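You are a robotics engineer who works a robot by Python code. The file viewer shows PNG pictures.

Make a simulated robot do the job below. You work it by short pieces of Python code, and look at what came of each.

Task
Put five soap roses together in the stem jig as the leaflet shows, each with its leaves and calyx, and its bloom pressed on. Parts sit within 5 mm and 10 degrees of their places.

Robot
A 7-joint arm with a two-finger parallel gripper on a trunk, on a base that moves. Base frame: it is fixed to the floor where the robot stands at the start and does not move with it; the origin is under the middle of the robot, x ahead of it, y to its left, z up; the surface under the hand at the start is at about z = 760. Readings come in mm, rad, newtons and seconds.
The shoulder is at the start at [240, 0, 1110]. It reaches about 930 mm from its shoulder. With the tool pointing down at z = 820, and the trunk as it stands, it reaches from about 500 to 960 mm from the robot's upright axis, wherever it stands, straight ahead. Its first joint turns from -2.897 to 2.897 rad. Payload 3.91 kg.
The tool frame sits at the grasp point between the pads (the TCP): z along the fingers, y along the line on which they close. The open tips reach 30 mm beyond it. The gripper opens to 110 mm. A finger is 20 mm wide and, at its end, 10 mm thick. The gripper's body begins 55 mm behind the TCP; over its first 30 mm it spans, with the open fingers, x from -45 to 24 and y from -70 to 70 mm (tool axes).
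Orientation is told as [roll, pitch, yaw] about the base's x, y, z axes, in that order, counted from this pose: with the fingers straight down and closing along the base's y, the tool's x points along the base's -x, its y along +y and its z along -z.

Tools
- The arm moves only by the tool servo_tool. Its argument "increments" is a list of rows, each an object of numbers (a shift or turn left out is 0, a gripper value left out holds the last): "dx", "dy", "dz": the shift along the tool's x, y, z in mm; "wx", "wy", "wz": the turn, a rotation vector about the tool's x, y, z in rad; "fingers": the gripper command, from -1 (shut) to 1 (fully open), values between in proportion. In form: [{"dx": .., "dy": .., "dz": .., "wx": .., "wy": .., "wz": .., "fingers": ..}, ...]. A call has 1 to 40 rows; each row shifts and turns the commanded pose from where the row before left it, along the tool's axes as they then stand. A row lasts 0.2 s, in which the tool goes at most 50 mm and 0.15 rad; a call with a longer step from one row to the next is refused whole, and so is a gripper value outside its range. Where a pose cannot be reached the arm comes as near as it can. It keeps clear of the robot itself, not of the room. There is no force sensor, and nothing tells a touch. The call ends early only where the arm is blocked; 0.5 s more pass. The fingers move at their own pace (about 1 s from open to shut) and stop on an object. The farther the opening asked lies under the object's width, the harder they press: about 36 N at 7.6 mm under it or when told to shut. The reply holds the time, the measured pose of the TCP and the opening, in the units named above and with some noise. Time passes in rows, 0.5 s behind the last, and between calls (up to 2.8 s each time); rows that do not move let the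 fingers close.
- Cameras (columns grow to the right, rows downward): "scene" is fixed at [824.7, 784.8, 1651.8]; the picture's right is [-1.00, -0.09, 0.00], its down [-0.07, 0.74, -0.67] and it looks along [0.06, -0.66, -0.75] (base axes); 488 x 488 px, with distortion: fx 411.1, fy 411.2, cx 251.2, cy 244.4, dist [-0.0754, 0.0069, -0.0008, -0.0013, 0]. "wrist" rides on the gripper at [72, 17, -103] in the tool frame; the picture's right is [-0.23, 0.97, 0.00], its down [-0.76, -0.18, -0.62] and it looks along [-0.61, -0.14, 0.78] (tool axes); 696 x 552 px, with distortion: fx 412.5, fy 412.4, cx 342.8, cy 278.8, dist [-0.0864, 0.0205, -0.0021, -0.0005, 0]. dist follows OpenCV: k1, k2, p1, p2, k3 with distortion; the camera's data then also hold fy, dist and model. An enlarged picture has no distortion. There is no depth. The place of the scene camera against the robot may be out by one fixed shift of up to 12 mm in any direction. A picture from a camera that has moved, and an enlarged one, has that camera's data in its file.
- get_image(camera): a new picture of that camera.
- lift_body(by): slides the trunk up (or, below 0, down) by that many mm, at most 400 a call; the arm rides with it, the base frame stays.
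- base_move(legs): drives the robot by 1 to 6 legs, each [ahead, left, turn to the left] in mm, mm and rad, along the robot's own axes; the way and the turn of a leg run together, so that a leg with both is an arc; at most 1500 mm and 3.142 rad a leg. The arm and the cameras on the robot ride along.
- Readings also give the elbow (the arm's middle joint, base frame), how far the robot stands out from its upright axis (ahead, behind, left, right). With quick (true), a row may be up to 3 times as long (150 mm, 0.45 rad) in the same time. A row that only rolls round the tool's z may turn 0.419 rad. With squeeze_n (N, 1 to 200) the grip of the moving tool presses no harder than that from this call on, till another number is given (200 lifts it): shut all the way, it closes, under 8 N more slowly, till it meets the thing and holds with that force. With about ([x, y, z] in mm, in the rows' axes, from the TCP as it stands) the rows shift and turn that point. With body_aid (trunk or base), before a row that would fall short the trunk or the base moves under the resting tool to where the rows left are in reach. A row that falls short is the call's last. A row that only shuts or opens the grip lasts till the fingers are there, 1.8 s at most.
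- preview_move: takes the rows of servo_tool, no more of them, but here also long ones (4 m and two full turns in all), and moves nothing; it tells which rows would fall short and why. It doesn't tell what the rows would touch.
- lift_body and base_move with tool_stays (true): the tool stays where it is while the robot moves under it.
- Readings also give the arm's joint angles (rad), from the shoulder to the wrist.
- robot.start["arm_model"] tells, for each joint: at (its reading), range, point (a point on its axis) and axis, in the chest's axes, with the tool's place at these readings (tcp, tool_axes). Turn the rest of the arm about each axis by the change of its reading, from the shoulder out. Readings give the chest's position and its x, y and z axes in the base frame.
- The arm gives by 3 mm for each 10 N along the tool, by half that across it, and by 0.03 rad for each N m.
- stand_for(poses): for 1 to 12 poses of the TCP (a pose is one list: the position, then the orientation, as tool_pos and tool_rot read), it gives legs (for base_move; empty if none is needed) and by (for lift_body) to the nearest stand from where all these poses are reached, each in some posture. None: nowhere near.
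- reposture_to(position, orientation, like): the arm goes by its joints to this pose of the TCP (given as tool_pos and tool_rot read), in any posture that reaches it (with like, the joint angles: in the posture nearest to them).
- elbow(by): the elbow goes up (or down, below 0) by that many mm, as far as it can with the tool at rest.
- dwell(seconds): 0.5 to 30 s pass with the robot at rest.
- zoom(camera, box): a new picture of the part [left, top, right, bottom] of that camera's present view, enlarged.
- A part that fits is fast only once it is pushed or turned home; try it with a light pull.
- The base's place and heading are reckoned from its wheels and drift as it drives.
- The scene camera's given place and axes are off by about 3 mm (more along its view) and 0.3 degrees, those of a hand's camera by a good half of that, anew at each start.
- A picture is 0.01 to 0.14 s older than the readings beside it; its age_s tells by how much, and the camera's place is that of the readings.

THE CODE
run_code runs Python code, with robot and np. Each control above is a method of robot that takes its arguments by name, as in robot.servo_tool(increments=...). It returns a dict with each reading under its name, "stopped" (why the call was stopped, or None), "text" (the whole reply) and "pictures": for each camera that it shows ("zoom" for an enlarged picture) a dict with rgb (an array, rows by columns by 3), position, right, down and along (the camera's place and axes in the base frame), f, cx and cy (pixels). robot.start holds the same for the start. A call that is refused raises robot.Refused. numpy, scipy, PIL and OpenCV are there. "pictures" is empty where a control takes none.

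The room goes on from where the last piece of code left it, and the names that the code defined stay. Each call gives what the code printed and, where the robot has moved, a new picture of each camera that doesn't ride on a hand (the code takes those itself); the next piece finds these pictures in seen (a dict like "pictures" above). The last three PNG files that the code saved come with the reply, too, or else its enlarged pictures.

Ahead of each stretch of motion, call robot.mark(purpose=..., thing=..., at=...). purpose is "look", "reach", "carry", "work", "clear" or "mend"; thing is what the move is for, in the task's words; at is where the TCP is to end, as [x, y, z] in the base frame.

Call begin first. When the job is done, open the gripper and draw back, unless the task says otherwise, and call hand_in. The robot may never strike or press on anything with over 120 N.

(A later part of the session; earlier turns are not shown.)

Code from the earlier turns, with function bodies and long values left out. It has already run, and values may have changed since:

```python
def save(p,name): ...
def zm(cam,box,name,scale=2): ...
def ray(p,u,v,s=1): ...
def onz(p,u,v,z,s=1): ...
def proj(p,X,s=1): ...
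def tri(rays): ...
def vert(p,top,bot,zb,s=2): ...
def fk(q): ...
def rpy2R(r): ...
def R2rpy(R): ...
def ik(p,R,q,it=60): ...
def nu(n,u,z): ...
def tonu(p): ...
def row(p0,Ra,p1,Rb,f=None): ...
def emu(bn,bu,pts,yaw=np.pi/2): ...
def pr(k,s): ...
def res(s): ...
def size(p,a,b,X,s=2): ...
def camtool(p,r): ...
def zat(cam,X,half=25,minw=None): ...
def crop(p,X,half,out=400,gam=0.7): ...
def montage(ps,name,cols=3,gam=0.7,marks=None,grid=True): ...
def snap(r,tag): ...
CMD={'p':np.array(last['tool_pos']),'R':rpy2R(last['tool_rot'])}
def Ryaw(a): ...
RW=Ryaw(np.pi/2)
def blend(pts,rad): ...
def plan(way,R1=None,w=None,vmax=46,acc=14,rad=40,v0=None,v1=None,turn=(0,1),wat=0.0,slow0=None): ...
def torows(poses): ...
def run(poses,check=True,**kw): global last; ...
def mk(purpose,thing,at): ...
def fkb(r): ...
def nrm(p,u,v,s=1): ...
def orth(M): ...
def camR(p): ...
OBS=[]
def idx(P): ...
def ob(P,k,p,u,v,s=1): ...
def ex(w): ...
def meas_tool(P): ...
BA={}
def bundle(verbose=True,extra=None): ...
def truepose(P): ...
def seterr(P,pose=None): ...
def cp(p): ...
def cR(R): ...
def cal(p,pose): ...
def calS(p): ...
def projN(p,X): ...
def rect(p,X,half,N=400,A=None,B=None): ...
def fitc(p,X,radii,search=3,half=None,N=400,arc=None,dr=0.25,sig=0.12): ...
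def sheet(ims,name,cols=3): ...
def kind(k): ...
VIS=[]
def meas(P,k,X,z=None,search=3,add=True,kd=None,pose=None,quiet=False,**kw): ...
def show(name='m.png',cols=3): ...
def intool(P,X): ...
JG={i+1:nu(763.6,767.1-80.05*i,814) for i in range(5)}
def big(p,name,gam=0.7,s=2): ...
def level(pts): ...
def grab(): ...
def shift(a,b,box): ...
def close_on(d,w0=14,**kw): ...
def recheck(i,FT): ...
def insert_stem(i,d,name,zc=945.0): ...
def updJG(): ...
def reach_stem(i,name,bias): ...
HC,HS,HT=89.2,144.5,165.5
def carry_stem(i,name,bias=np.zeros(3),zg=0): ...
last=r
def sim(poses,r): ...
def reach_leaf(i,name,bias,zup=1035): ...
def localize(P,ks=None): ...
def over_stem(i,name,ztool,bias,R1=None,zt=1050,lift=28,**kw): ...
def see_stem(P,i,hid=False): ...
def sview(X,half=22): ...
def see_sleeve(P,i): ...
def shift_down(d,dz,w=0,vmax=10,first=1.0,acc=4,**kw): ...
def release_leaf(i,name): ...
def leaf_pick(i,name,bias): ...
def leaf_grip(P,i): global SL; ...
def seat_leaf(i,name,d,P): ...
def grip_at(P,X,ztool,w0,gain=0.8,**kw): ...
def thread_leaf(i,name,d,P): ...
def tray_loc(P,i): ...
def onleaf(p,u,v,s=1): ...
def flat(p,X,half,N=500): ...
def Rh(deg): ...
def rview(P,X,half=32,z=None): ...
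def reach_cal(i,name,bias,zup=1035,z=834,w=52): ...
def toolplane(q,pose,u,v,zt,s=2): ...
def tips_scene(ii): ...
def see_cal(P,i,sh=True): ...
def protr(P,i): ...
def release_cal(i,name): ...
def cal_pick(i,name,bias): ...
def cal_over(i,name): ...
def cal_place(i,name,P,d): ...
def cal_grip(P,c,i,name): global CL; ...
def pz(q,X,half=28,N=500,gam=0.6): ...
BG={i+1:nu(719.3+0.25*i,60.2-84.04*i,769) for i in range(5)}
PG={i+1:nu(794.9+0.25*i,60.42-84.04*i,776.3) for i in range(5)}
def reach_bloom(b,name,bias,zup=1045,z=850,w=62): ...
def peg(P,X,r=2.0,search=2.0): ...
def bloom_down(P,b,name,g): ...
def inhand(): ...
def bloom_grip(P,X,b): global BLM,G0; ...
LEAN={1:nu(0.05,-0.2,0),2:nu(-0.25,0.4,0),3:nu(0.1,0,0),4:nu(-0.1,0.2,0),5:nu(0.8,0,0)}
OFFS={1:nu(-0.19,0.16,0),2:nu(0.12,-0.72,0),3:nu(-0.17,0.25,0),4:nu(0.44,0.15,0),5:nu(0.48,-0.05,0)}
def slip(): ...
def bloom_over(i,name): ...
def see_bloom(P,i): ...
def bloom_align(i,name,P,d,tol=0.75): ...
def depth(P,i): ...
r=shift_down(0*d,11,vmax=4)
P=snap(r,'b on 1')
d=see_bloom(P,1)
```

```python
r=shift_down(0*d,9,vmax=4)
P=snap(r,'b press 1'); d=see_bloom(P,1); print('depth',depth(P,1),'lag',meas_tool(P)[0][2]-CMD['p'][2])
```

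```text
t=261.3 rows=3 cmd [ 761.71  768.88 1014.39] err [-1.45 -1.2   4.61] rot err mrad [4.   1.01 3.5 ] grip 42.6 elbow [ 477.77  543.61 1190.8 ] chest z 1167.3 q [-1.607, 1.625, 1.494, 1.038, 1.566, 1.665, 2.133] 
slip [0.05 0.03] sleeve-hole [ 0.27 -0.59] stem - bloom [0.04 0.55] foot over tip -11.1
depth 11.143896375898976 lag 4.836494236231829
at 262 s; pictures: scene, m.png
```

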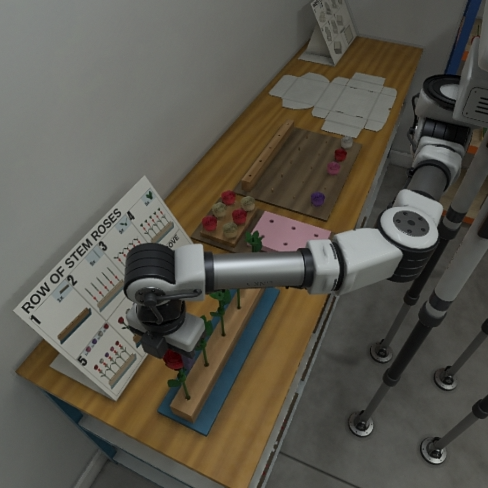

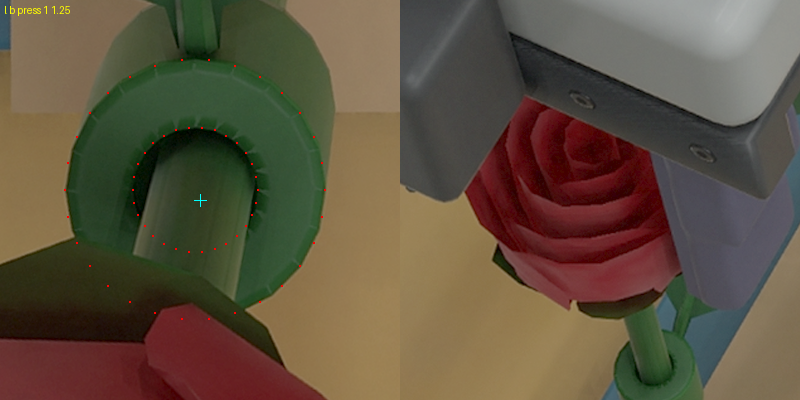

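```python
def below(): return robot.zoom(camera='wrist',box=[285,75,401,167])['pictures']['zoom']
def sleeve_tool(P,i,dz=0):
    p,R=meas_tool(P); l=meas(P,'l',JG[i]+[0,0,HC+14+dz],search=2.6,add=False,radii=[7.42,3.55],dr=0.1,arc=(170,380),quiet=True); VIS.clear()
    t=R.T@(l-p); c=BA['c']; return (c+(t-c)*(98-c[2])/(t[2]-c[2]))[:2]
b0=below(); s0=sleeve_tool(P,1)
r=shift_down(0*d,3,vmax=4)
P=snap(r,'b press 1 b'); print('depth',depth(P,1),'lag',meas_tool(P)[0][2]-CMD['p'][2],'slip',slip()); b1=below(); s1_=sleeve_tool(P,1)
zseat=meas_tool(P)[0][2]
T=np.r_[CMD['p'][:2],zseat+4.5]; mk('work','red bloom',T)
r=run(plan([T],w=0,vmax=5,acc=4,v0=4,v1=3),check=False)
P=snap(r,'b pull 1'); dz=meas_tool(P)[0][2]-zseat; print('rose by',dz,'slip',slip()); b2=below(); s2=sleeve_tool(P,1,dz)
print('sleeve in hand view',s0,s1_,s2)
montage([b0,b1,b2],'m.png',cols=3,gam=0.6,grid=True)
```

```text
t=261.9 rows=1 cmd [ 761.71  768.88 1011.39] err [-1.9  -0.82  7.51] rot err mrad [ 3.   -0.99  4.5 ] grip 42.6 elbow [ 477.77  543.61 1190.8 ] chest z 1167.7 q [-1.607, 1.623, 1.494, 1.037, 1.566, 1.663, 2.135] 
depth 10.88471464757663 lag 8.095675964554175 slip [0.05 0.03]
t=262.9 rows=3 cmd [ 761.71  768.88 1023.98] err [-0.99 -2.2   1.02] rot err mrad [ 1.  -1.   0.5] grip 42.6 elbow [ 476.81  542.75 1193.  ] chest z 1167.1 q [-1.606, 1.634, 1.489, 1.033, 1.56, 1.674, 2.136] 
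rose by 6.029371905181279 slip [0.05 0.03]
sleeve in hand view [-0.28 -0.22] [-0.26 -0.2 ] [-0.31 -0.27]
at 263 s; pictures: scene
```

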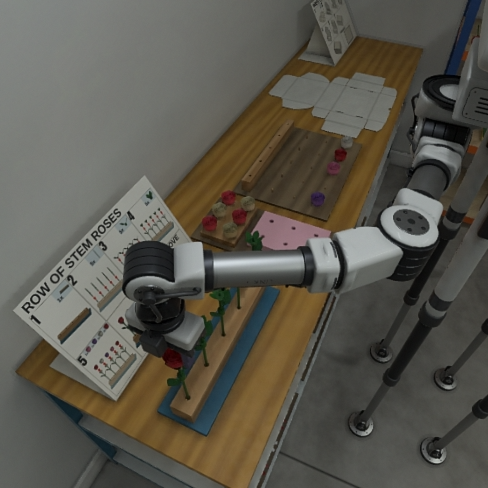

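```python
montage([b0,b1,b2],'pull.png',cols=3,gam=0.6,grid=True)
def bloom_release(i,name,zseat,P):
    T=CMD['p'].copy(); T[2]-=meas_tool(P)[0][2]-zseat+2.0; mk('work',name,T)
    r=run(plan([T],w=0,vmax=5,acc=4,v0=4,v1=3),check=False); P=snap(r,f'b set {i}'); print('depth',depth(P,i))
    mk('clear',name,T); r=run([(T,CMD['R'],62)],check=False)
    P=snap(r,f'b rel {i}'); p,R=meas_tool(P)
    l=meas(P,'l',JG[i]+[0,0,HC+14],search=2.6,add=False,radii=[7.42,3.55],dr=0.1,arc=(170,380),quiet=True); print('sleeve-hole',tonu(l-JG[i])[:2])
    VIS.append(pz(cal(inhand(),(p,R)),JG[i]+[0,0,HT-11.3+34],N=400)); sview(JG[i]+[0,0,HT],40); show('rel.png'); save(P['w'],'w.png'); return P
P=bloom_release(1,'red bloom',zseat,P)
```

```text
t=263.4 rows=2 cmd [ 761.71  768.88 1015.95] err [-0.34 -1.65  3.05] rot err mrad [1.  1.  1.5] grip 42.6 elbow [ 479.19  543.79 1189.6 ] chest z 1167.3 q [-1.607, 1.627, 1.494, 1.038, 1.564, 1.665, 2.133] 
depth 11.380879195336433
t=264.3 rows=1 cmd [ 761.71  768.88 1015.95] err [ 0.31 -2.28 -1.15] rot err mrad [ 3.  -1.   1.5] grip 61.5 elbow [ 477.52  545.54 1186.2 ] chest z 1167.1 q [-1.611, 1.621, 1.496, 1.049, 1.566, 1.66, 2.128] 
sleeve-hole [0.55 1.16]
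at 264 s; pictures: scene, rel.png, w.png
```

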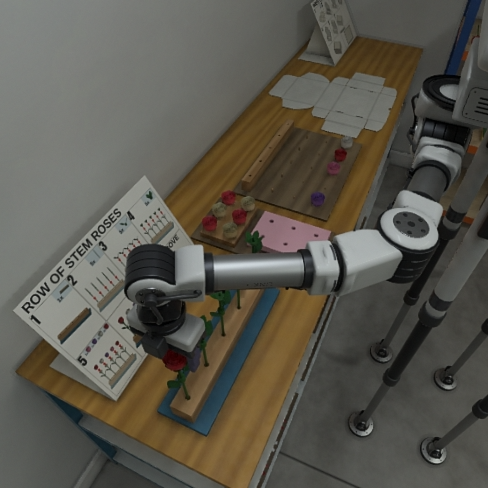

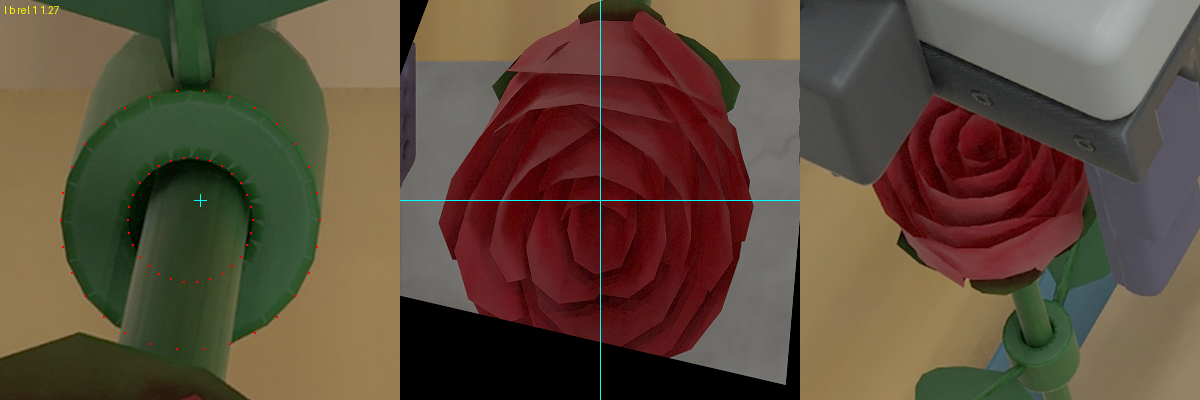

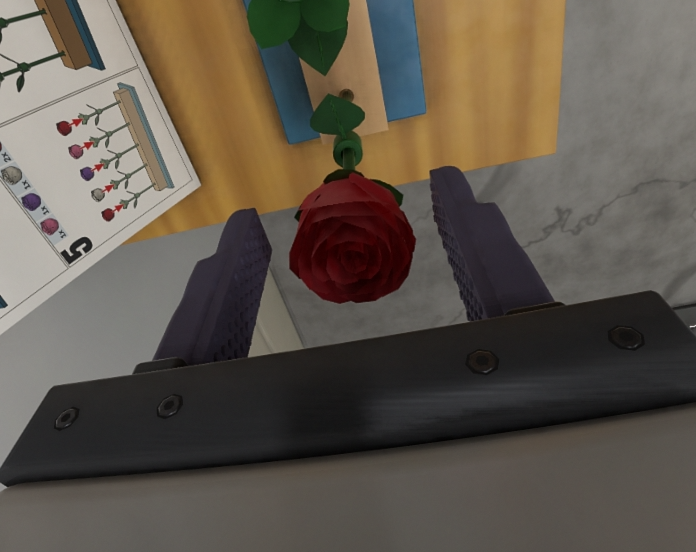

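```python
DB=nu(-75.3,-0.23,0)
def bloom_fetch(b,name,bias):
    P=reach_bloom(b,name,bias,zup=1058); g=peg(P,PG[b],search=2.5); print('peg',tonu(g-PG[b])[:2])
    P,X=bloom_down(P,b,name,g); save(P['w'],'w.png')
    z=zat('wrist',X+[0,0,25],36); VIS.append(pz(cal(z,truepose(P)),X+[0,0,34],N=400)); show(); return P,X
PG={i+1:nu(795.0+0.25*i,60.42-84.04*i,776.3) for i in range(5)}
Pb,X=bloom_fetch(5,'white bloom',nu(-2.0,0,1.0)); MT=tips_scene([1,2,3,4,5])
```

```text
t=270.5 rows=29 cmd [ 722.3  -275.96  849.  ] err [-2.2 -0.6  0. ] rot err mrad [3.  1.  1.5] grip 61.5 elbow [ 796.42   66.96 1138.1 ] chest z 1170.5 q [0.239, 1.503, 1.801, 1.628, 1.653, 1.347, -0.316] 
tool [ 720.27 -276.85  849.43]
peg [-0.08  0.08]
bloom in tool [-0.78 -0.39 80.56]
t=272.2 rows=6 cmd [ 722.55 -275.29  816.57] err [-1.99 -0.16  2.83] rot err mrad [3.  1.  1.5] grip 61.5 elbow [ 793.95   62.82 1122.4 ] chest z 1170.5 q [0.25, 1.463, 1.84, 1.597, 1.688, 1.309, -0.309] 
bloom in tool [-0.66 -0.42 50.35] [ 720.8  -275.98  819.21]
at 272 s; pictures: scene, w.png, m.png, t.png
```

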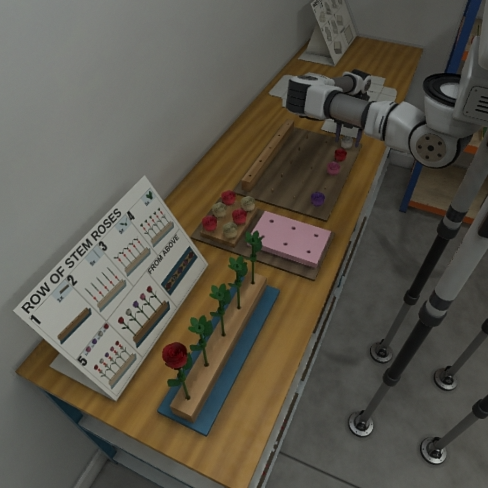

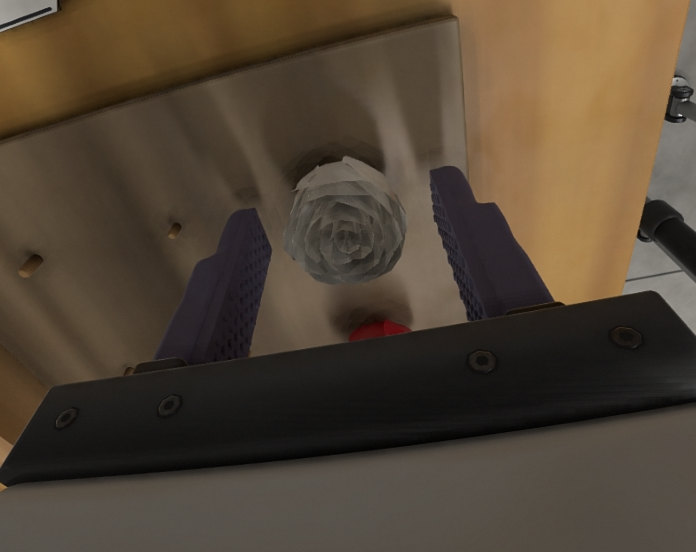

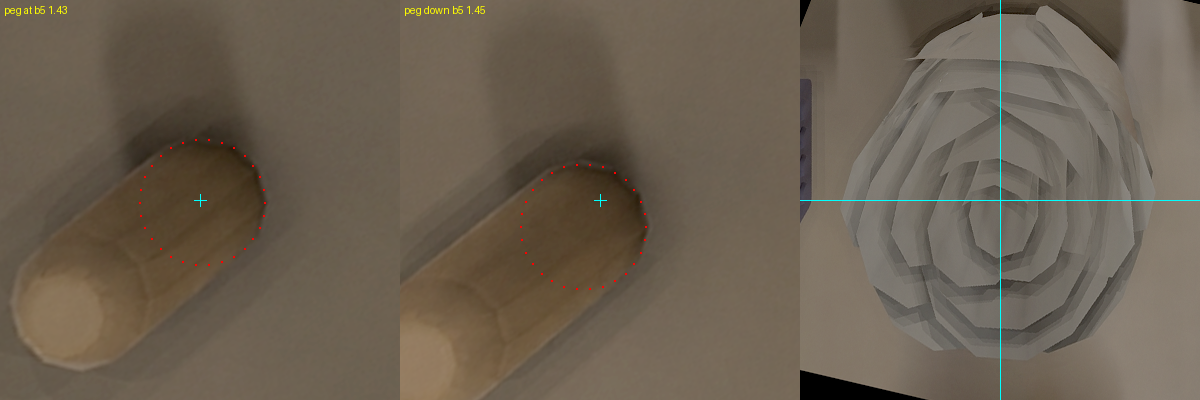

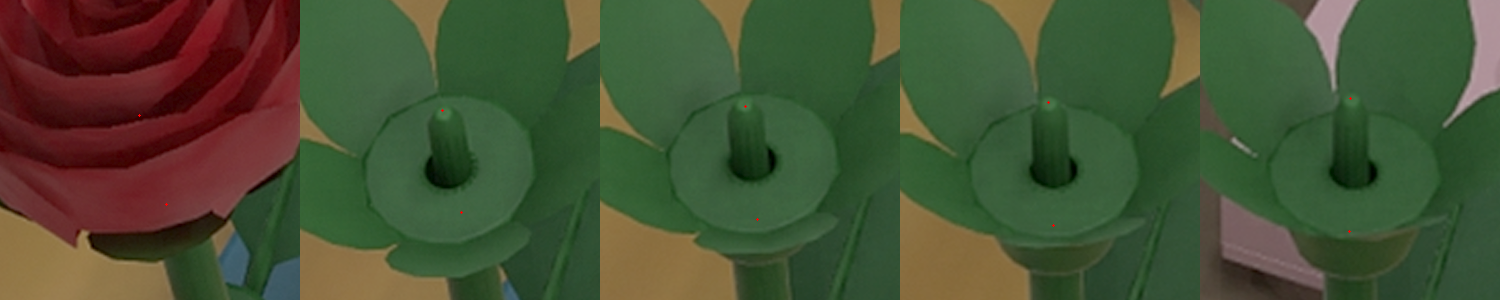

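```python
def bloom_grip(P,X,b):
    global BLM,G0
    p,R=truepose(P); t=R.T@(X-p); d=(X-p)*[1,1,0]*0.7; T=CMD['p']+d
    poses=[(T,CMD['R'],54)]*2 if abs(t[1])>0.8 or abs(t[0])>2 else []
    r=run(poses+[(T if poses else CMD['p'],CMD['R'],0)]*2,check=False,squeeze_n=20)
    Ph=snap(r,f'hold b{b}'); g=peg(Ph,PG[b],search=2.5); p,R=truepose(Ph); X=g+DB; BLM=R.T@(X-p); print('bloom foot in tool',BLM,tonu(p)); BLM[1]=0
    G0=inhand(); Ph['z']['b']=G0; VIS.append(pz(cal(G0,truepose(Ph)),p+R@BLM+[0,0,34],N=400)); show('m0.png'); assert 40.5<r['grip_width']<46; return Ph
Ph=bloom_grip(Pb,X,5)
P,d=bloom_over(2,'white bloom')
```

```text
t=273.9 rows=2 cmd [ 722.55 -275.29  816.57] err [-2.08 -0.19  2.73] rot err mrad [3.  1.  1.5] grip 42.9 elbow [ 793.07   64.1  1123.1 ] chest z 1170.5 q [0.25, 1.463, 1.84, 1.597, 1.689, 1.309, -0.309] 
bloom foot in tool [-0.68 -0.47 50.24] [ 720.71 -276.02  819.11]
t=279.9 rows=28 cmd [ 760.49  689.7  1039.13] err [-1.31  0.16  0.97] rot err mrad [3.  0.  2.5] grip 42.9 elbow [ 429.17  543.26 1198.1 ] chest z 1167.2 q [-1.737, 1.644, 1.456, 1.414, 1.52, 1.696, 1.885] 
slip [-0.01  0.07] sleeve-hole [-0.26  0.62] stem - bloom [ 1.55 -0.83] foot over tip 7.7
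at 280 s; pictures: scene, m0.png, w.png, m.png
```

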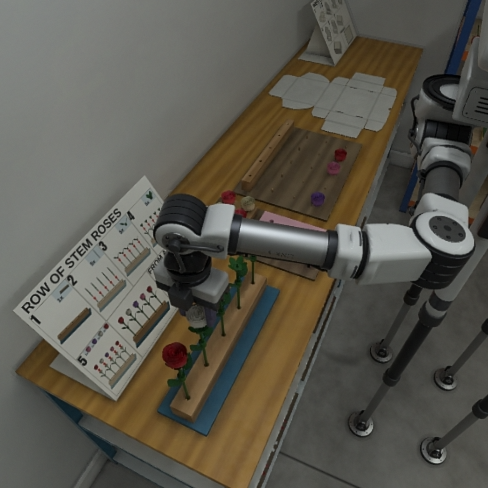

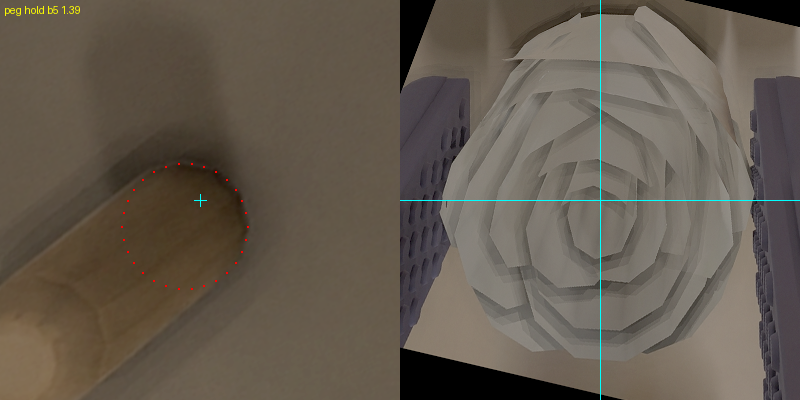

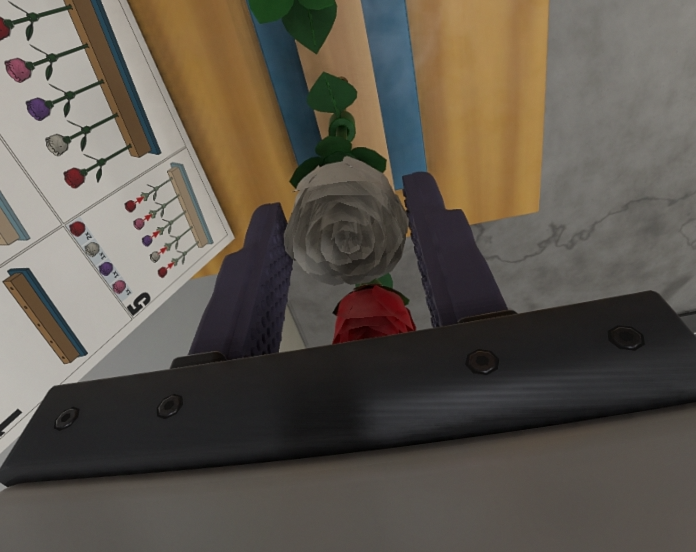

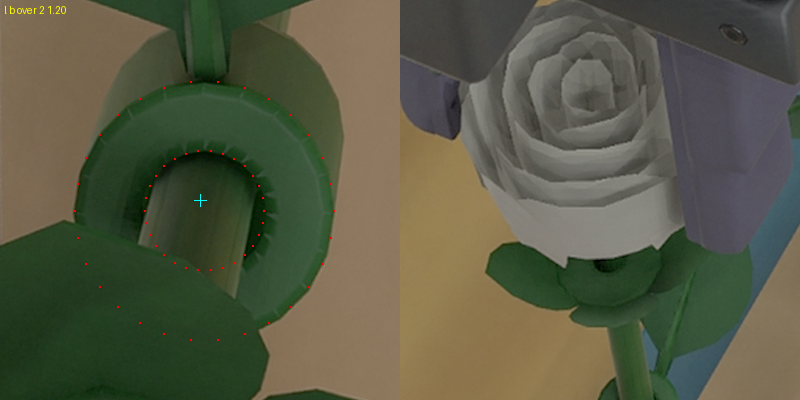

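```python
def bloom_press(i,name,P,d):
    P,d=bloom_align(i,name,P,d)
    if np.linalg.norm(d)>1.0: print('NOT ALIGNED'); return P
    h=-depth(P,i); mk('work',name,CMD['p']-[0,0,h+7]); r=shift_down(0.3*d,h+7,vmax=4)
    P=snap(r,f'b on {i}'); dd=depth(P,i); sl=np.linalg.norm(slip()); print('depth %.1f slip %.2f'%(dd,sl))
    if dd<4 or sl>0.5: print('CAUGHT'); see_bloom(P,i); return P
    mk('work',name,CMD['p']-[0,0,11.3-dd]); r=shift_down(0*d,11.3-dd+6.5,vmax=4)
    P=snap(r,f'b press {i}'); dd=depth(P,i); sl=np.linalg.norm(slip()); zseat=meas_tool(P)[0][2]; print('depth %.1f slip %.2f lag %.1f'%(dd,sl,zseat-CMD['p'][2]))
    if dd<10 or sl>0.5: print('NOT HOME'); see_bloom(P,i); return P
    s0=sleeve_tool(P,i); b0=below()
    T=np.r_[CMD['p'][:2],zseat+4.0]; mk('work',name,T)
    r=run(plan([T],w=0,vmax=5,acc=4,v0=4,v1=3),check=False)
    P=snap(r,f'b pull {i}'); dz=meas_tool(P)[0][2]-zseat; s1=sleeve_tool(P,i,dz/2); print('rose by %.1f'%dz,'sleeve in hand view',s0,s1,'if loose it would shift by %.1f'%(dz*0.36))
    montage([b0,below()],'pull.png',cols=2,gam=0.6)
    if dz<2 or abs(s1[0]-s0[0])>0.15*dz: print('CHECK'); return P
    return bloom_release(i,name,zseat,P)
P=bloom_press(2,'white bloom',P,d)
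```

```text
t=280.4 rows=1 cmd [ 761.57  689.12 1034.98] err [-1.41  0.67 -0.78] rot err mrad [2.  1.  1.5] grip 42.9 elbow [ 429.03  548.19 1195.8 ] chest z 1167.1 q [-1.735, 1.639, 1.461, 1.414, 1.524, 1.689, 1.883] 
slip [-0.01  0.07] sleeve-hole [-0.48  0.5 ] stem - bloom [ 0.09 -1.07] foot over tip 1.5
t=280.7 rows=1 cmd [ 761.64  688.37 1034.98] err [-1.67  1.35 -0.58] rot err mrad [2.  1.  1.5] grip 42.9 elbow [ 429.03  548.19 1195.8 ] chest z 1167.2 q [-1.735, 1.639, 1.461, 1.414, 1.524, 1.689, 1.881] 
slip [-0.01  0.07] sleeve-hole [-0.51  0.52] stem - bloom [ 0.23 -0.99] foot over tip 1.7
t=281.1 rows=1 cmd [ 761.8   687.68 1034.98] err [-0.87  1.42  0.22] rot err mrad [2.  1.  1.5] grip 42.9 elbow [ 429.03  548.19 1195.8 ] chest z 1167.2 q [-1.735, 1.639, 1.461, 1.415, 1.524, 1.689, 1.88] 
slip [-0.01  0.07] sleeve-hole [-0.26  0.08] stem - bloom [-0.12  0.07] foot over tip 2.4
t=282.1 rows=3 cmd [ 761.76  687.7  1025.57] err [-2.55 -0.05  1.13] rot err mrad [2.  4.  1.5] grip 42.9 elbow [ 428.51  545.14 1193.2 ] chest z 1167.2 q [-1.74, 1.627, 1.47, 1.426, 1.532, 1.679, 1.878] 
depth 5.9 slip 0.07
t=283.1 rows=4 cmd [ 761.76  687.7  1013.71] err [-3.3   1.17  6.99] rot err mrad [ 9.   -1.98  3.49] grip 42.9 elbow [ 427.74  544.02 1187.7 ] chest z 1168.5 q [-1.742, 1.618, 1.478, 1.431, 1.543, 1.665, 1.874] 
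depth 11.9 slip 0.07 lag 7.5
t=284.1 rows=3 cmd [ 761.76  687.7  1025.22] err [-0.57  0.33 -1.32] rot err mrad [5.   0.01 2.5 ] grip 42.9 elbow [ 430.97  545.37 1191.9 ] chest z 1166.1 q [-1.738, 1.625, 1.475, 1.428, 1.536, 1.674, 1.874] 
rose by 2.9 sleeve in hand view [0.27 0.34] [0.2 0.3] if loose it would shift by 1.0
t=284.9 rows=2 cmd [ 761.76  687.7  1020.3 ] err [-2.26  1.22  0.4 ] rot err mrad [ 4.   -2.99  2.49] grip 42.9 elbow [ 428.58  544.95 1190.7 ] chest z 1166.2 q [-1.742, 1.62, 1.477, 1.429, 1.538, 1.669, 1.876] 
depth 11.841110230932713
t=285.6 rows=1 cmd [ 761.76  687.7  1020.3 ] err [-1.79 -0.42  0.6 ] rot err mrad [-1.01  5.    3.5 ] grip 61.8 elbow [ 431.87  546.74 1188.8 ] chest z 1166.1 q [-1.737, 1.62, 1.478, 1.422, 1.536, 1.674, 1.878] 
sleeve-hole [0.82 2.09]
at 286 s; pictures: scene, pull.png, rel.png, w.png
```

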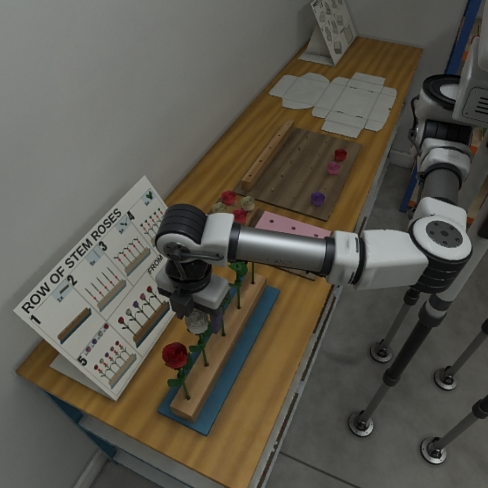

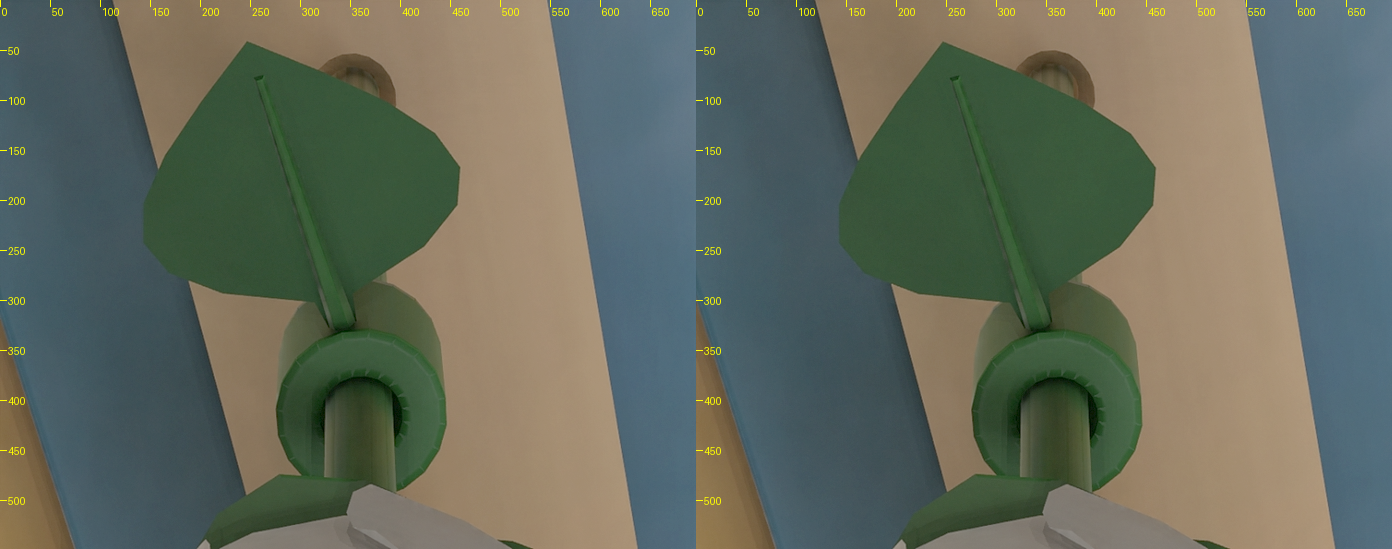

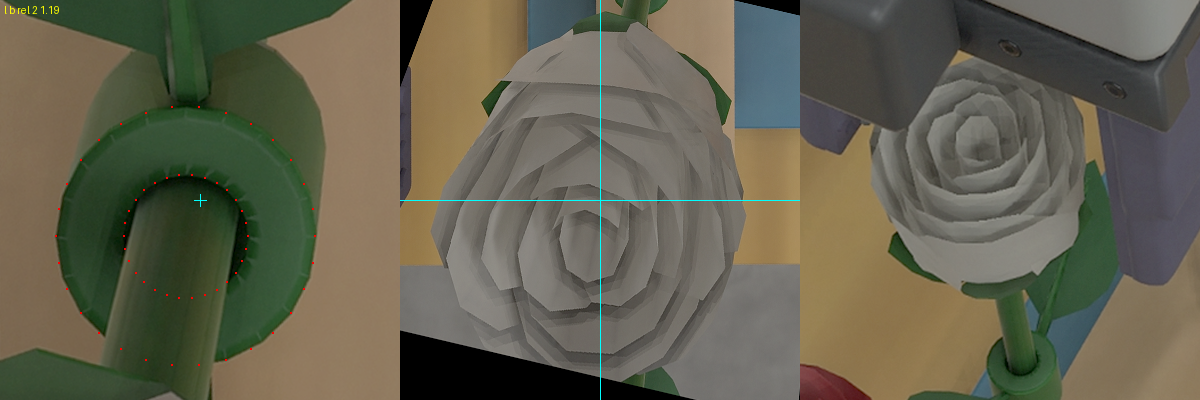

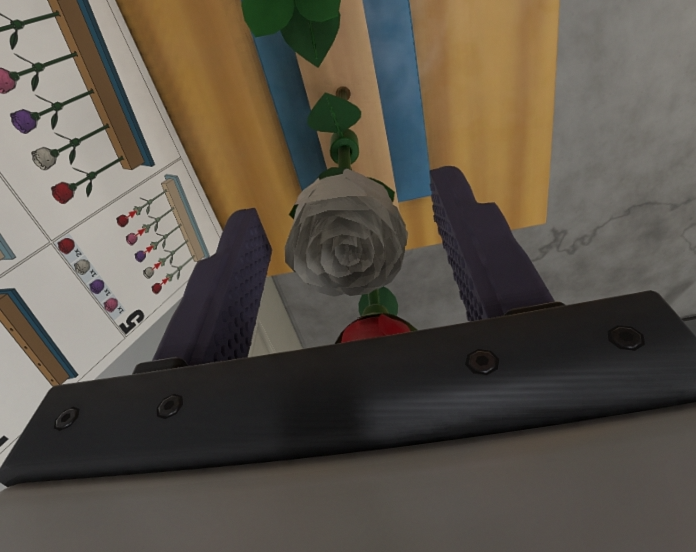

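```python
T=np.r_[BG[1][:2],817]; ps=plan([np.r_[CMD['p'][:2],1058],nu(768,400,1058),nu(765,190,998),np.r_[T[:2],905],T],RW,w=62,rad=[20,60,60,40]); e,q=sim(ps,last); print(e[-8:],q)
Pb,X=bloom_fetch(1,'purple bloom',nu(-2.0,0,1.0))
```

```text
[[ 586.78  517.75 1219.33]
 [ 626.33  499.88 1214.29]
 [ 663.81  477.64 1204.66]
 [ 700.77  448.8  1191.12]
 [ 728.92  420.55 1170.42]
 [ 736.15  411.13 1147.95]
 [ 737.24  408.05 1133.01]
 [ 737.55  406.38 1125.37]] [-0.75  1.5   2.03  2.4   1.97  1.32 -0.15]
t=290.1 rows=20 cmd [721.3  60.2 849. ] err [ 0.28  0.52 -1.5 ] rot err mrad [-1.01  5.    3.5 ] grip 61.8 elbow [ 732.67  413.86 1133.9 ] chest z 1166.0 q [-0.778, 1.517, 1.944, 2.435, 1.89, 1.374, -0.131] 
tool [721.49  60.9  848.12]
peg [0.8  0.18]
bloom in tool [ 0.35  0.55 79.26]
t=291.6 rows=6 cmd [720.61  59.83 817.88] err [ 0.33 -0.29 -1.08] rot err mrad [-1.01  5.    3.5 ] grip 61.8 elbow [ 733.56  409.19 1116.  ] chest z 1166.0 q [-0.763, 1.477, 2.026, 2.395, 1.972, 1.339, -0.134] 
bloom in tool [-1.02  0.01 48.58] [720.85  59.08 817.44]
at 292 s; pictures: scene, w.png, m.png
```

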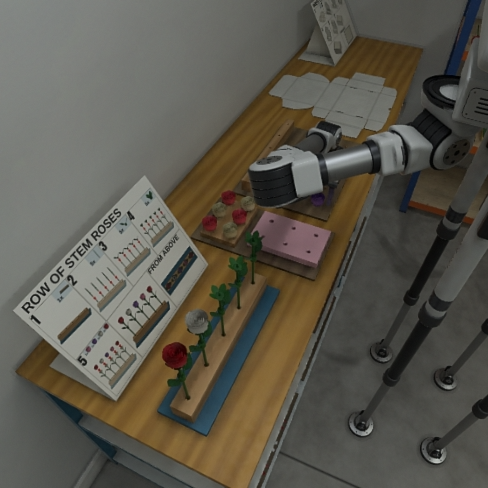

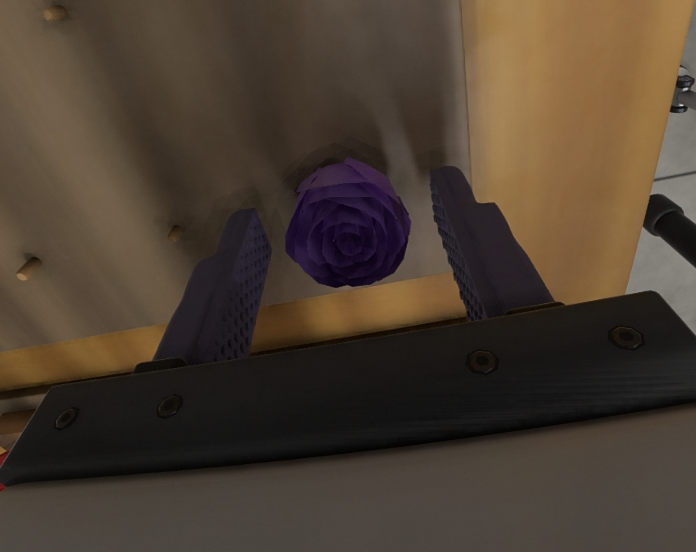

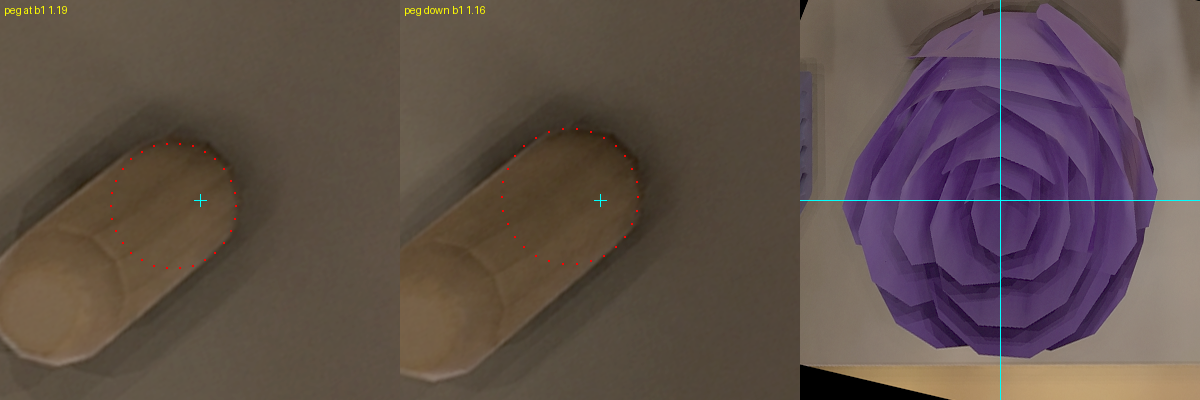

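```python
Ph=bloom_grip(Pb,X,1)
def bloom_over(i,name):
    r=over_stem(i,name,JG[i][2]+HT+BLM[2]+6.5,nu(-0.8,0.2,0)+RW@(BLM*[1,1,0]),RW,zt=1060)
    P=snap(r,f'b over {i}'); save(P['w'],'w.png'); return P,see_bloom(P,i)
P,d=bloom_over(3,'purple bloom')
```

```text
t=293.2 rows=2 cmd [720.61  59.83 817.88] err [-0.46 -0.14 -1.48] rot err mrad [-1.01  5.    3.5 ] grip 43.0 elbow [ 733.56  409.19 1116.  ] chest z 1166.0 q [-0.761, 1.477, 2.026, 2.398, 1.974, 1.34, -0.138] 
bloom foot in tool [-1.16 -0.41 48.05] [719.57  59.9  816.92]
t=297.5 rows=20 cmd [ 761.5   608.26 1037.42] err [-1.63  0.81 -0.42] rot err mrad [-1.   4.  -0.5] grip 43.0 elbow [ 406.21  541.37 1212.9 ] chest z 1166.5 q [-1.803, 1.686, 1.482, 1.698, 1.443, 1.649, 1.663] 
slip [0.06 0.04] sleeve-hole [-0.22 -0.35] stem - bloom [ 1.07 -1.07] foot over tip 6.6
at 298 s; pictures: scene, m0.png, w.png, m.png
```

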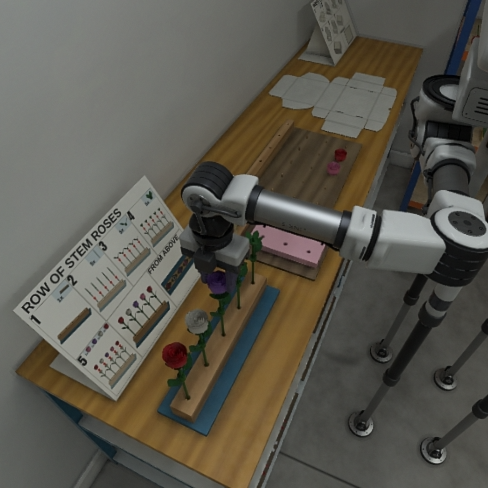

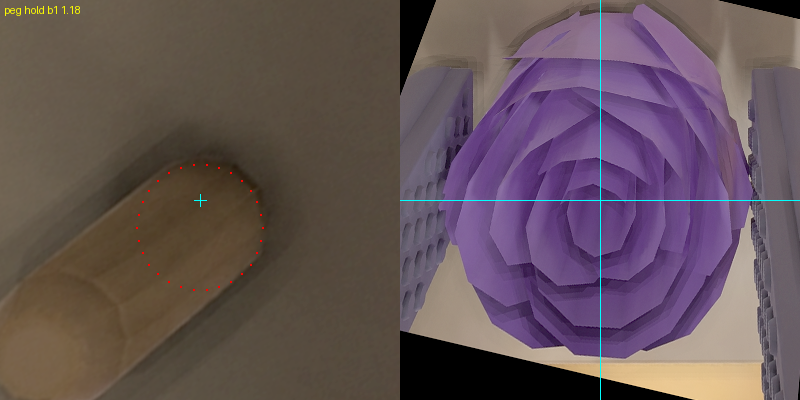

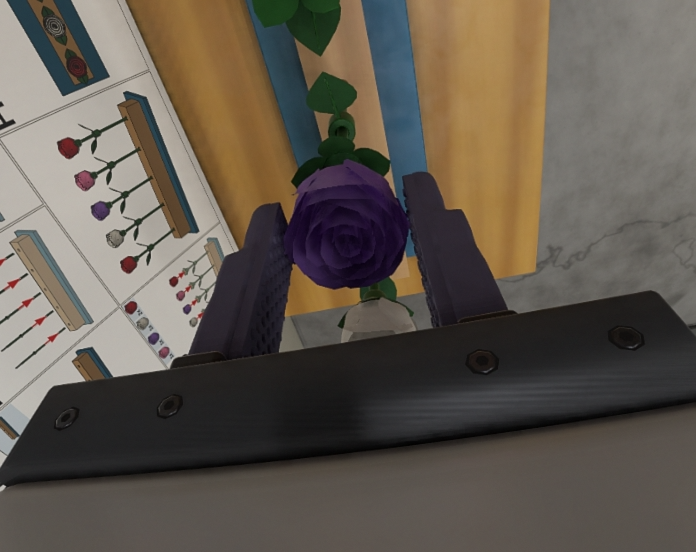

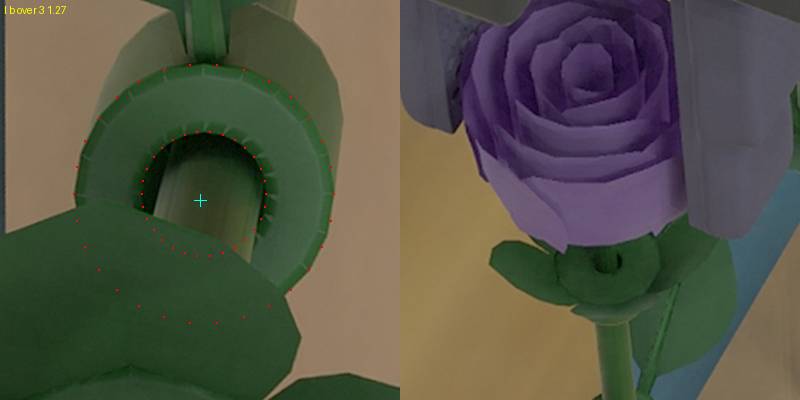

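```python
_align=bloom_align
def bloom_align(i,name,P,d,tol=0.95): return _align(i,name,P,d,tol)
P=bloom_press(3,'purple bloom',P,d)
```

```text
t=298.1 rows=1 cmd [ 762.25  607.52 1034.27] err [-0.83  1.36 -1.27] rot err mrad [-2.01  4.99  5.5 ] grip 43.0 elbow [ 409.45  542.4  1208.7 ] chest z 1166.5 q [-1.799, 1.682, 1.487, 1.7, 1.449, 1.644, 1.658] 
slip [0.05 0.04] sleeve-hole [-0.18 -0.35] stem - bloom [-0.45 -0.31] foot over tip 2.7
t=298.9 rows=3 cmd [ 762.12  607.42 1024.54] err [-1.48  1.28 -0.44] rot err mrad [-1.01  5.    5.5 ] grip 43.0 elbow [ 407.3   540.06 1206.1 ] chest z 1166.5 q [-1.803, 1.67, 1.501, 1.709, 1.463, 1.63, 1.656] 
depth 6.9 slip 0.06
t=300.1 rows=3 cmd [ 762.12  607.42 1013.63] err [-1.48 -1.16  5.97] rot err mrad [6.   2.   1.51] grip 43.0 elbow [ 405.24  542.31 1204.  ] chest z 1166.5 q [-1.805, 1.665, 1.51, 1.717, 1.475, 1.621, 1.649] 
depth 11.6 slip 0.06 lag 5.7
t=301.1 rows=3 cmd [ 762.12  607.42 1023.32] err [-0.54 -0.19  0.38] rot err mrad [ 1.   2.  -0.5] grip 43.0 elbow [ 406.36  539.41 1205.1 ] chest z 1167.0 q [-1.805, 1.669, 1.503, 1.71, 1.464, 1.627, 1.655] 
rose by 4.3 sleeve in hand view [-0.32 -0.41] [-0.34 -0.34] if loose it would shift by 1.6
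t=301.9 rows=2 cmd [ 762.12  607.42 1017.01] err [-0.28 -0.63  3.39] rot err mrad [ 3.    3.   -0.49] grip 43.0 elbow [ 408.85  541.98 1203.5 ] chest z 1167.3 q [-1.801, 1.665, 1.508, 1.71, 1.471, 1.623, 1.653] 
depth 10.277599940043274
t=302.6 rows=1 cmd [ 762.12  607.42 1017.01] err [ 0.22 -0.56 -1.51] rot err mrad [1.99 5.   2.51] grip 61.9 elbow [ 407.73  540.63 1202.5 ] chest z 1167.0 q [-1.803, 1.663, 1.511, 1.714, 1.473, 1.62, 1.651] 
sleeve-hole [-0.23 -0.34]
at 303 s; pictures: scene, pull.png, rel.png, w.png
```

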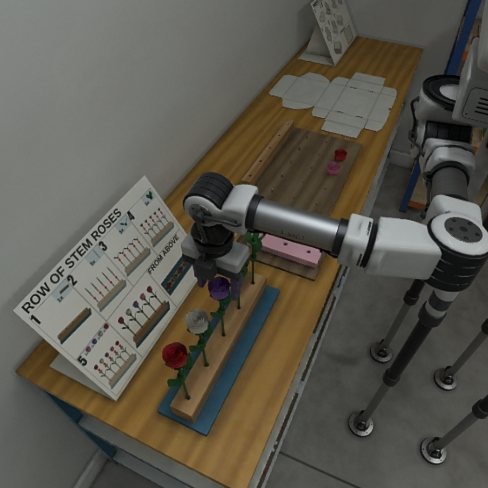

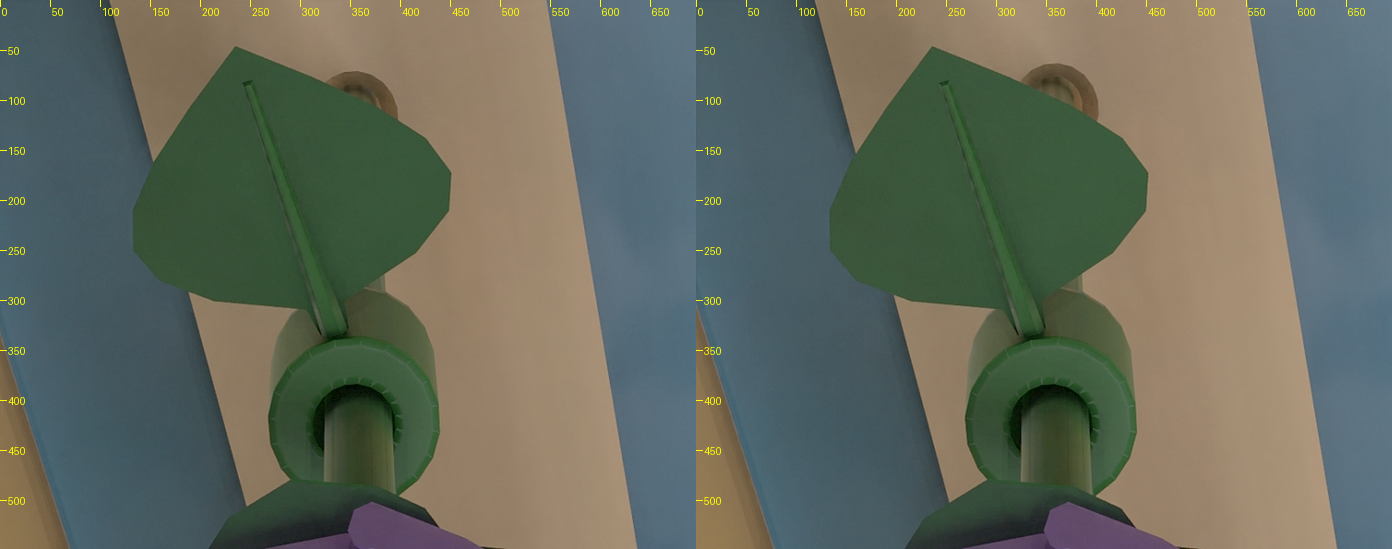

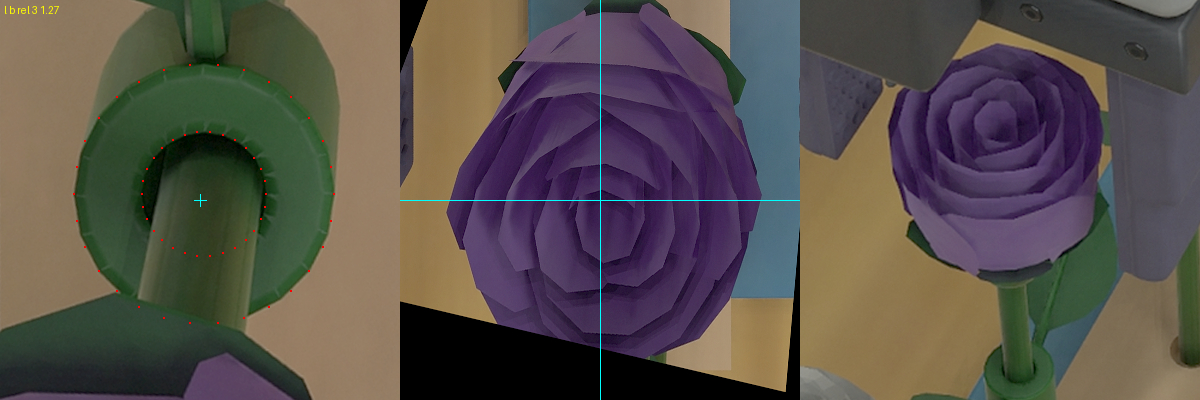

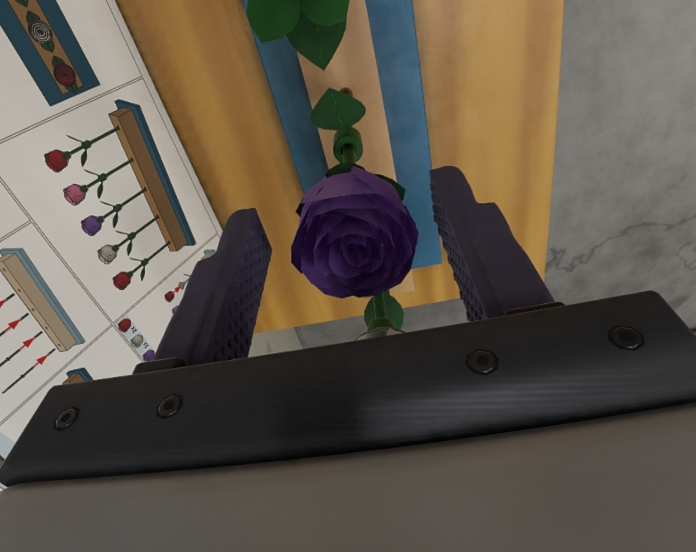

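```python
Pb,X=bloom_fetch(3,'pink bloom',nu(-1.0,0,0.5)); MT=tips_scene([4,5])
```

```text
t=307.6 rows=22 cmd [ 720.8  -107.88  849.5 ] err [-0.84 -0.4  -0.2 ] rot err mrad [1.99 4.   2.5 ] grip 61.9 elbow [ 816.83  226.75 1155.3 ] chest z 1170.3 q [-0.208, 1.562, 1.892, 2.124, 1.747, 1.306, -0.374] 
tool [ 720.08 -108.05  849.87]
peg [0.24 0.11]
bloom in tool [-0.13 -0.75 81.  ]
t=309.1 rows=6 cmd [ 721.05 -107.69  816.63] err [-1.18 -0.62  1.37] rot err mrad [1.99 4.   2.5 ] grip 61.9 elbow [ 812.82  220.05 1137.1 ] chest z 1170.3 q [-0.192, 1.52, 1.951, 2.091, 1.808, 1.271, -0.375] 
bloom in tool [-0.33 -0.35 49.42] [ 719.8  -108.5   818.29]
at 309 s; pictures: scene, w.png, m.png, t.png
```

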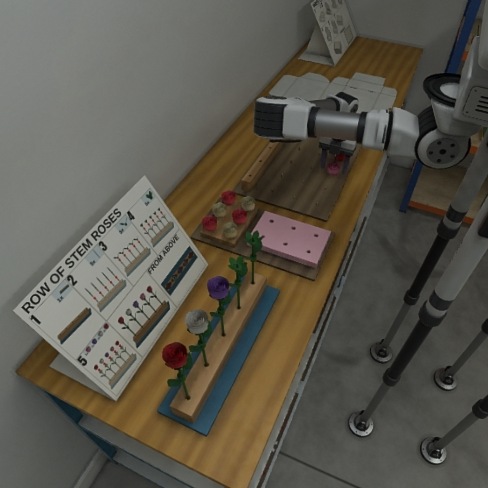

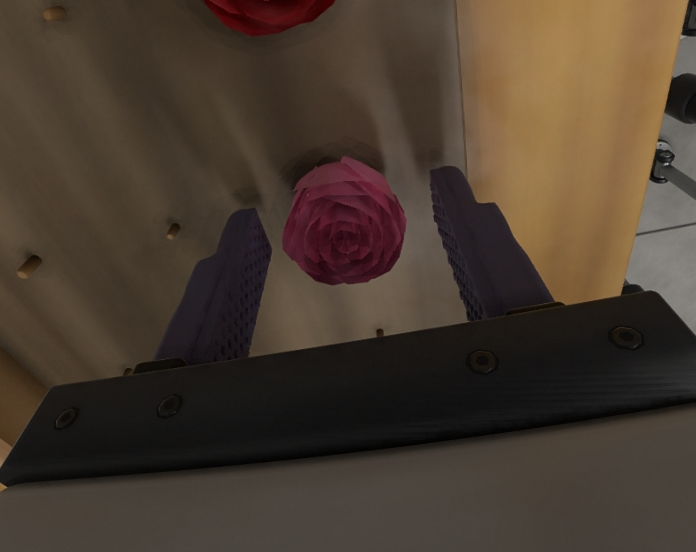

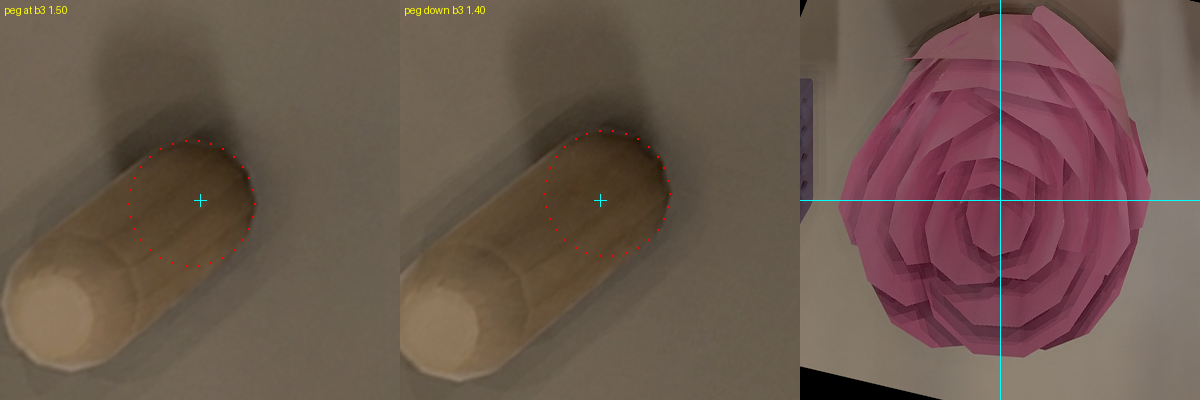

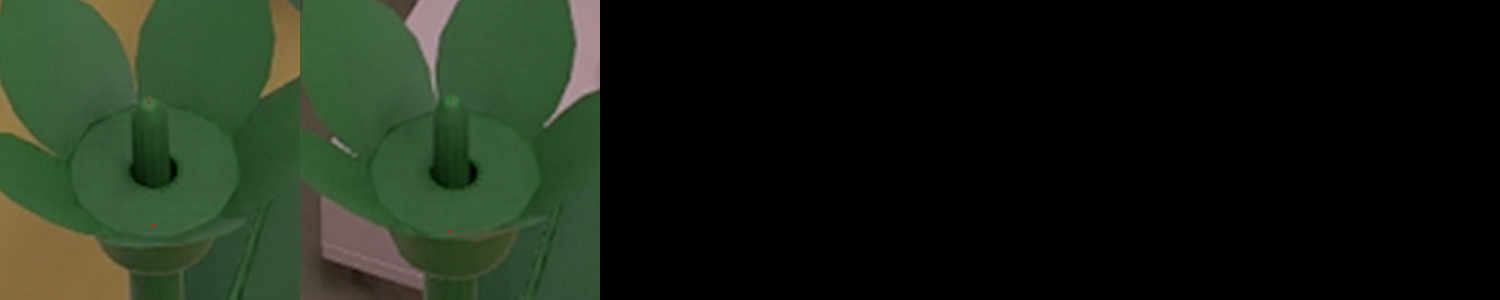

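```python
Ph=bloom_grip(Pb,X,3)
def bloom_over(i,name):
    r=over_stem(i,name,JG[i][2]+HT+BLM[2]+6.5,nu(-1.0,0.3,0)+RW@(BLM*[1,1,0]),RW,zt=1060)
    P=snap(r,f'b over {i}'); save(P['w'],'w.png'); return P,see_bloom(P,i)
P,d=bloom_over(4,'pink bloom')
```

```text
t=310.9 rows=2 cmd [ 721.05 -107.69  816.63] err [-1.18 -0.62  1.37] rot err mrad [1.99 4.   2.5 ] grip 42.9 elbow [ 812.82  220.05 1137.1 ] chest z 1170.3 q [-0.192, 1.52, 1.951, 2.091, 1.808, 1.271, -0.375] 
bloom foot in tool [-0.33 -0.37 49.42] [ 719.75 -108.52  818.29]
t=315.6 rows=21 cmd [ 761.99  529.11 1038.8 ] err [-1.23 -0.45  0.1 ] rot err mrad [1.99 4.   2.5 ] grip 42.9 elbow [ 405.03  537.15 1220.3 ] chest z 1168.6 q [-1.82, 1.709, 1.47, 1.934, 1.407, 1.62, 1.445] 
slip [0.03 0.04] sleeve-hole [-0.48 -1.15] stem - bloom [ 0.09 -0.27] foot over tip 6.6
at 316 s; pictures: scene, m0.png, w.png, m.png
```

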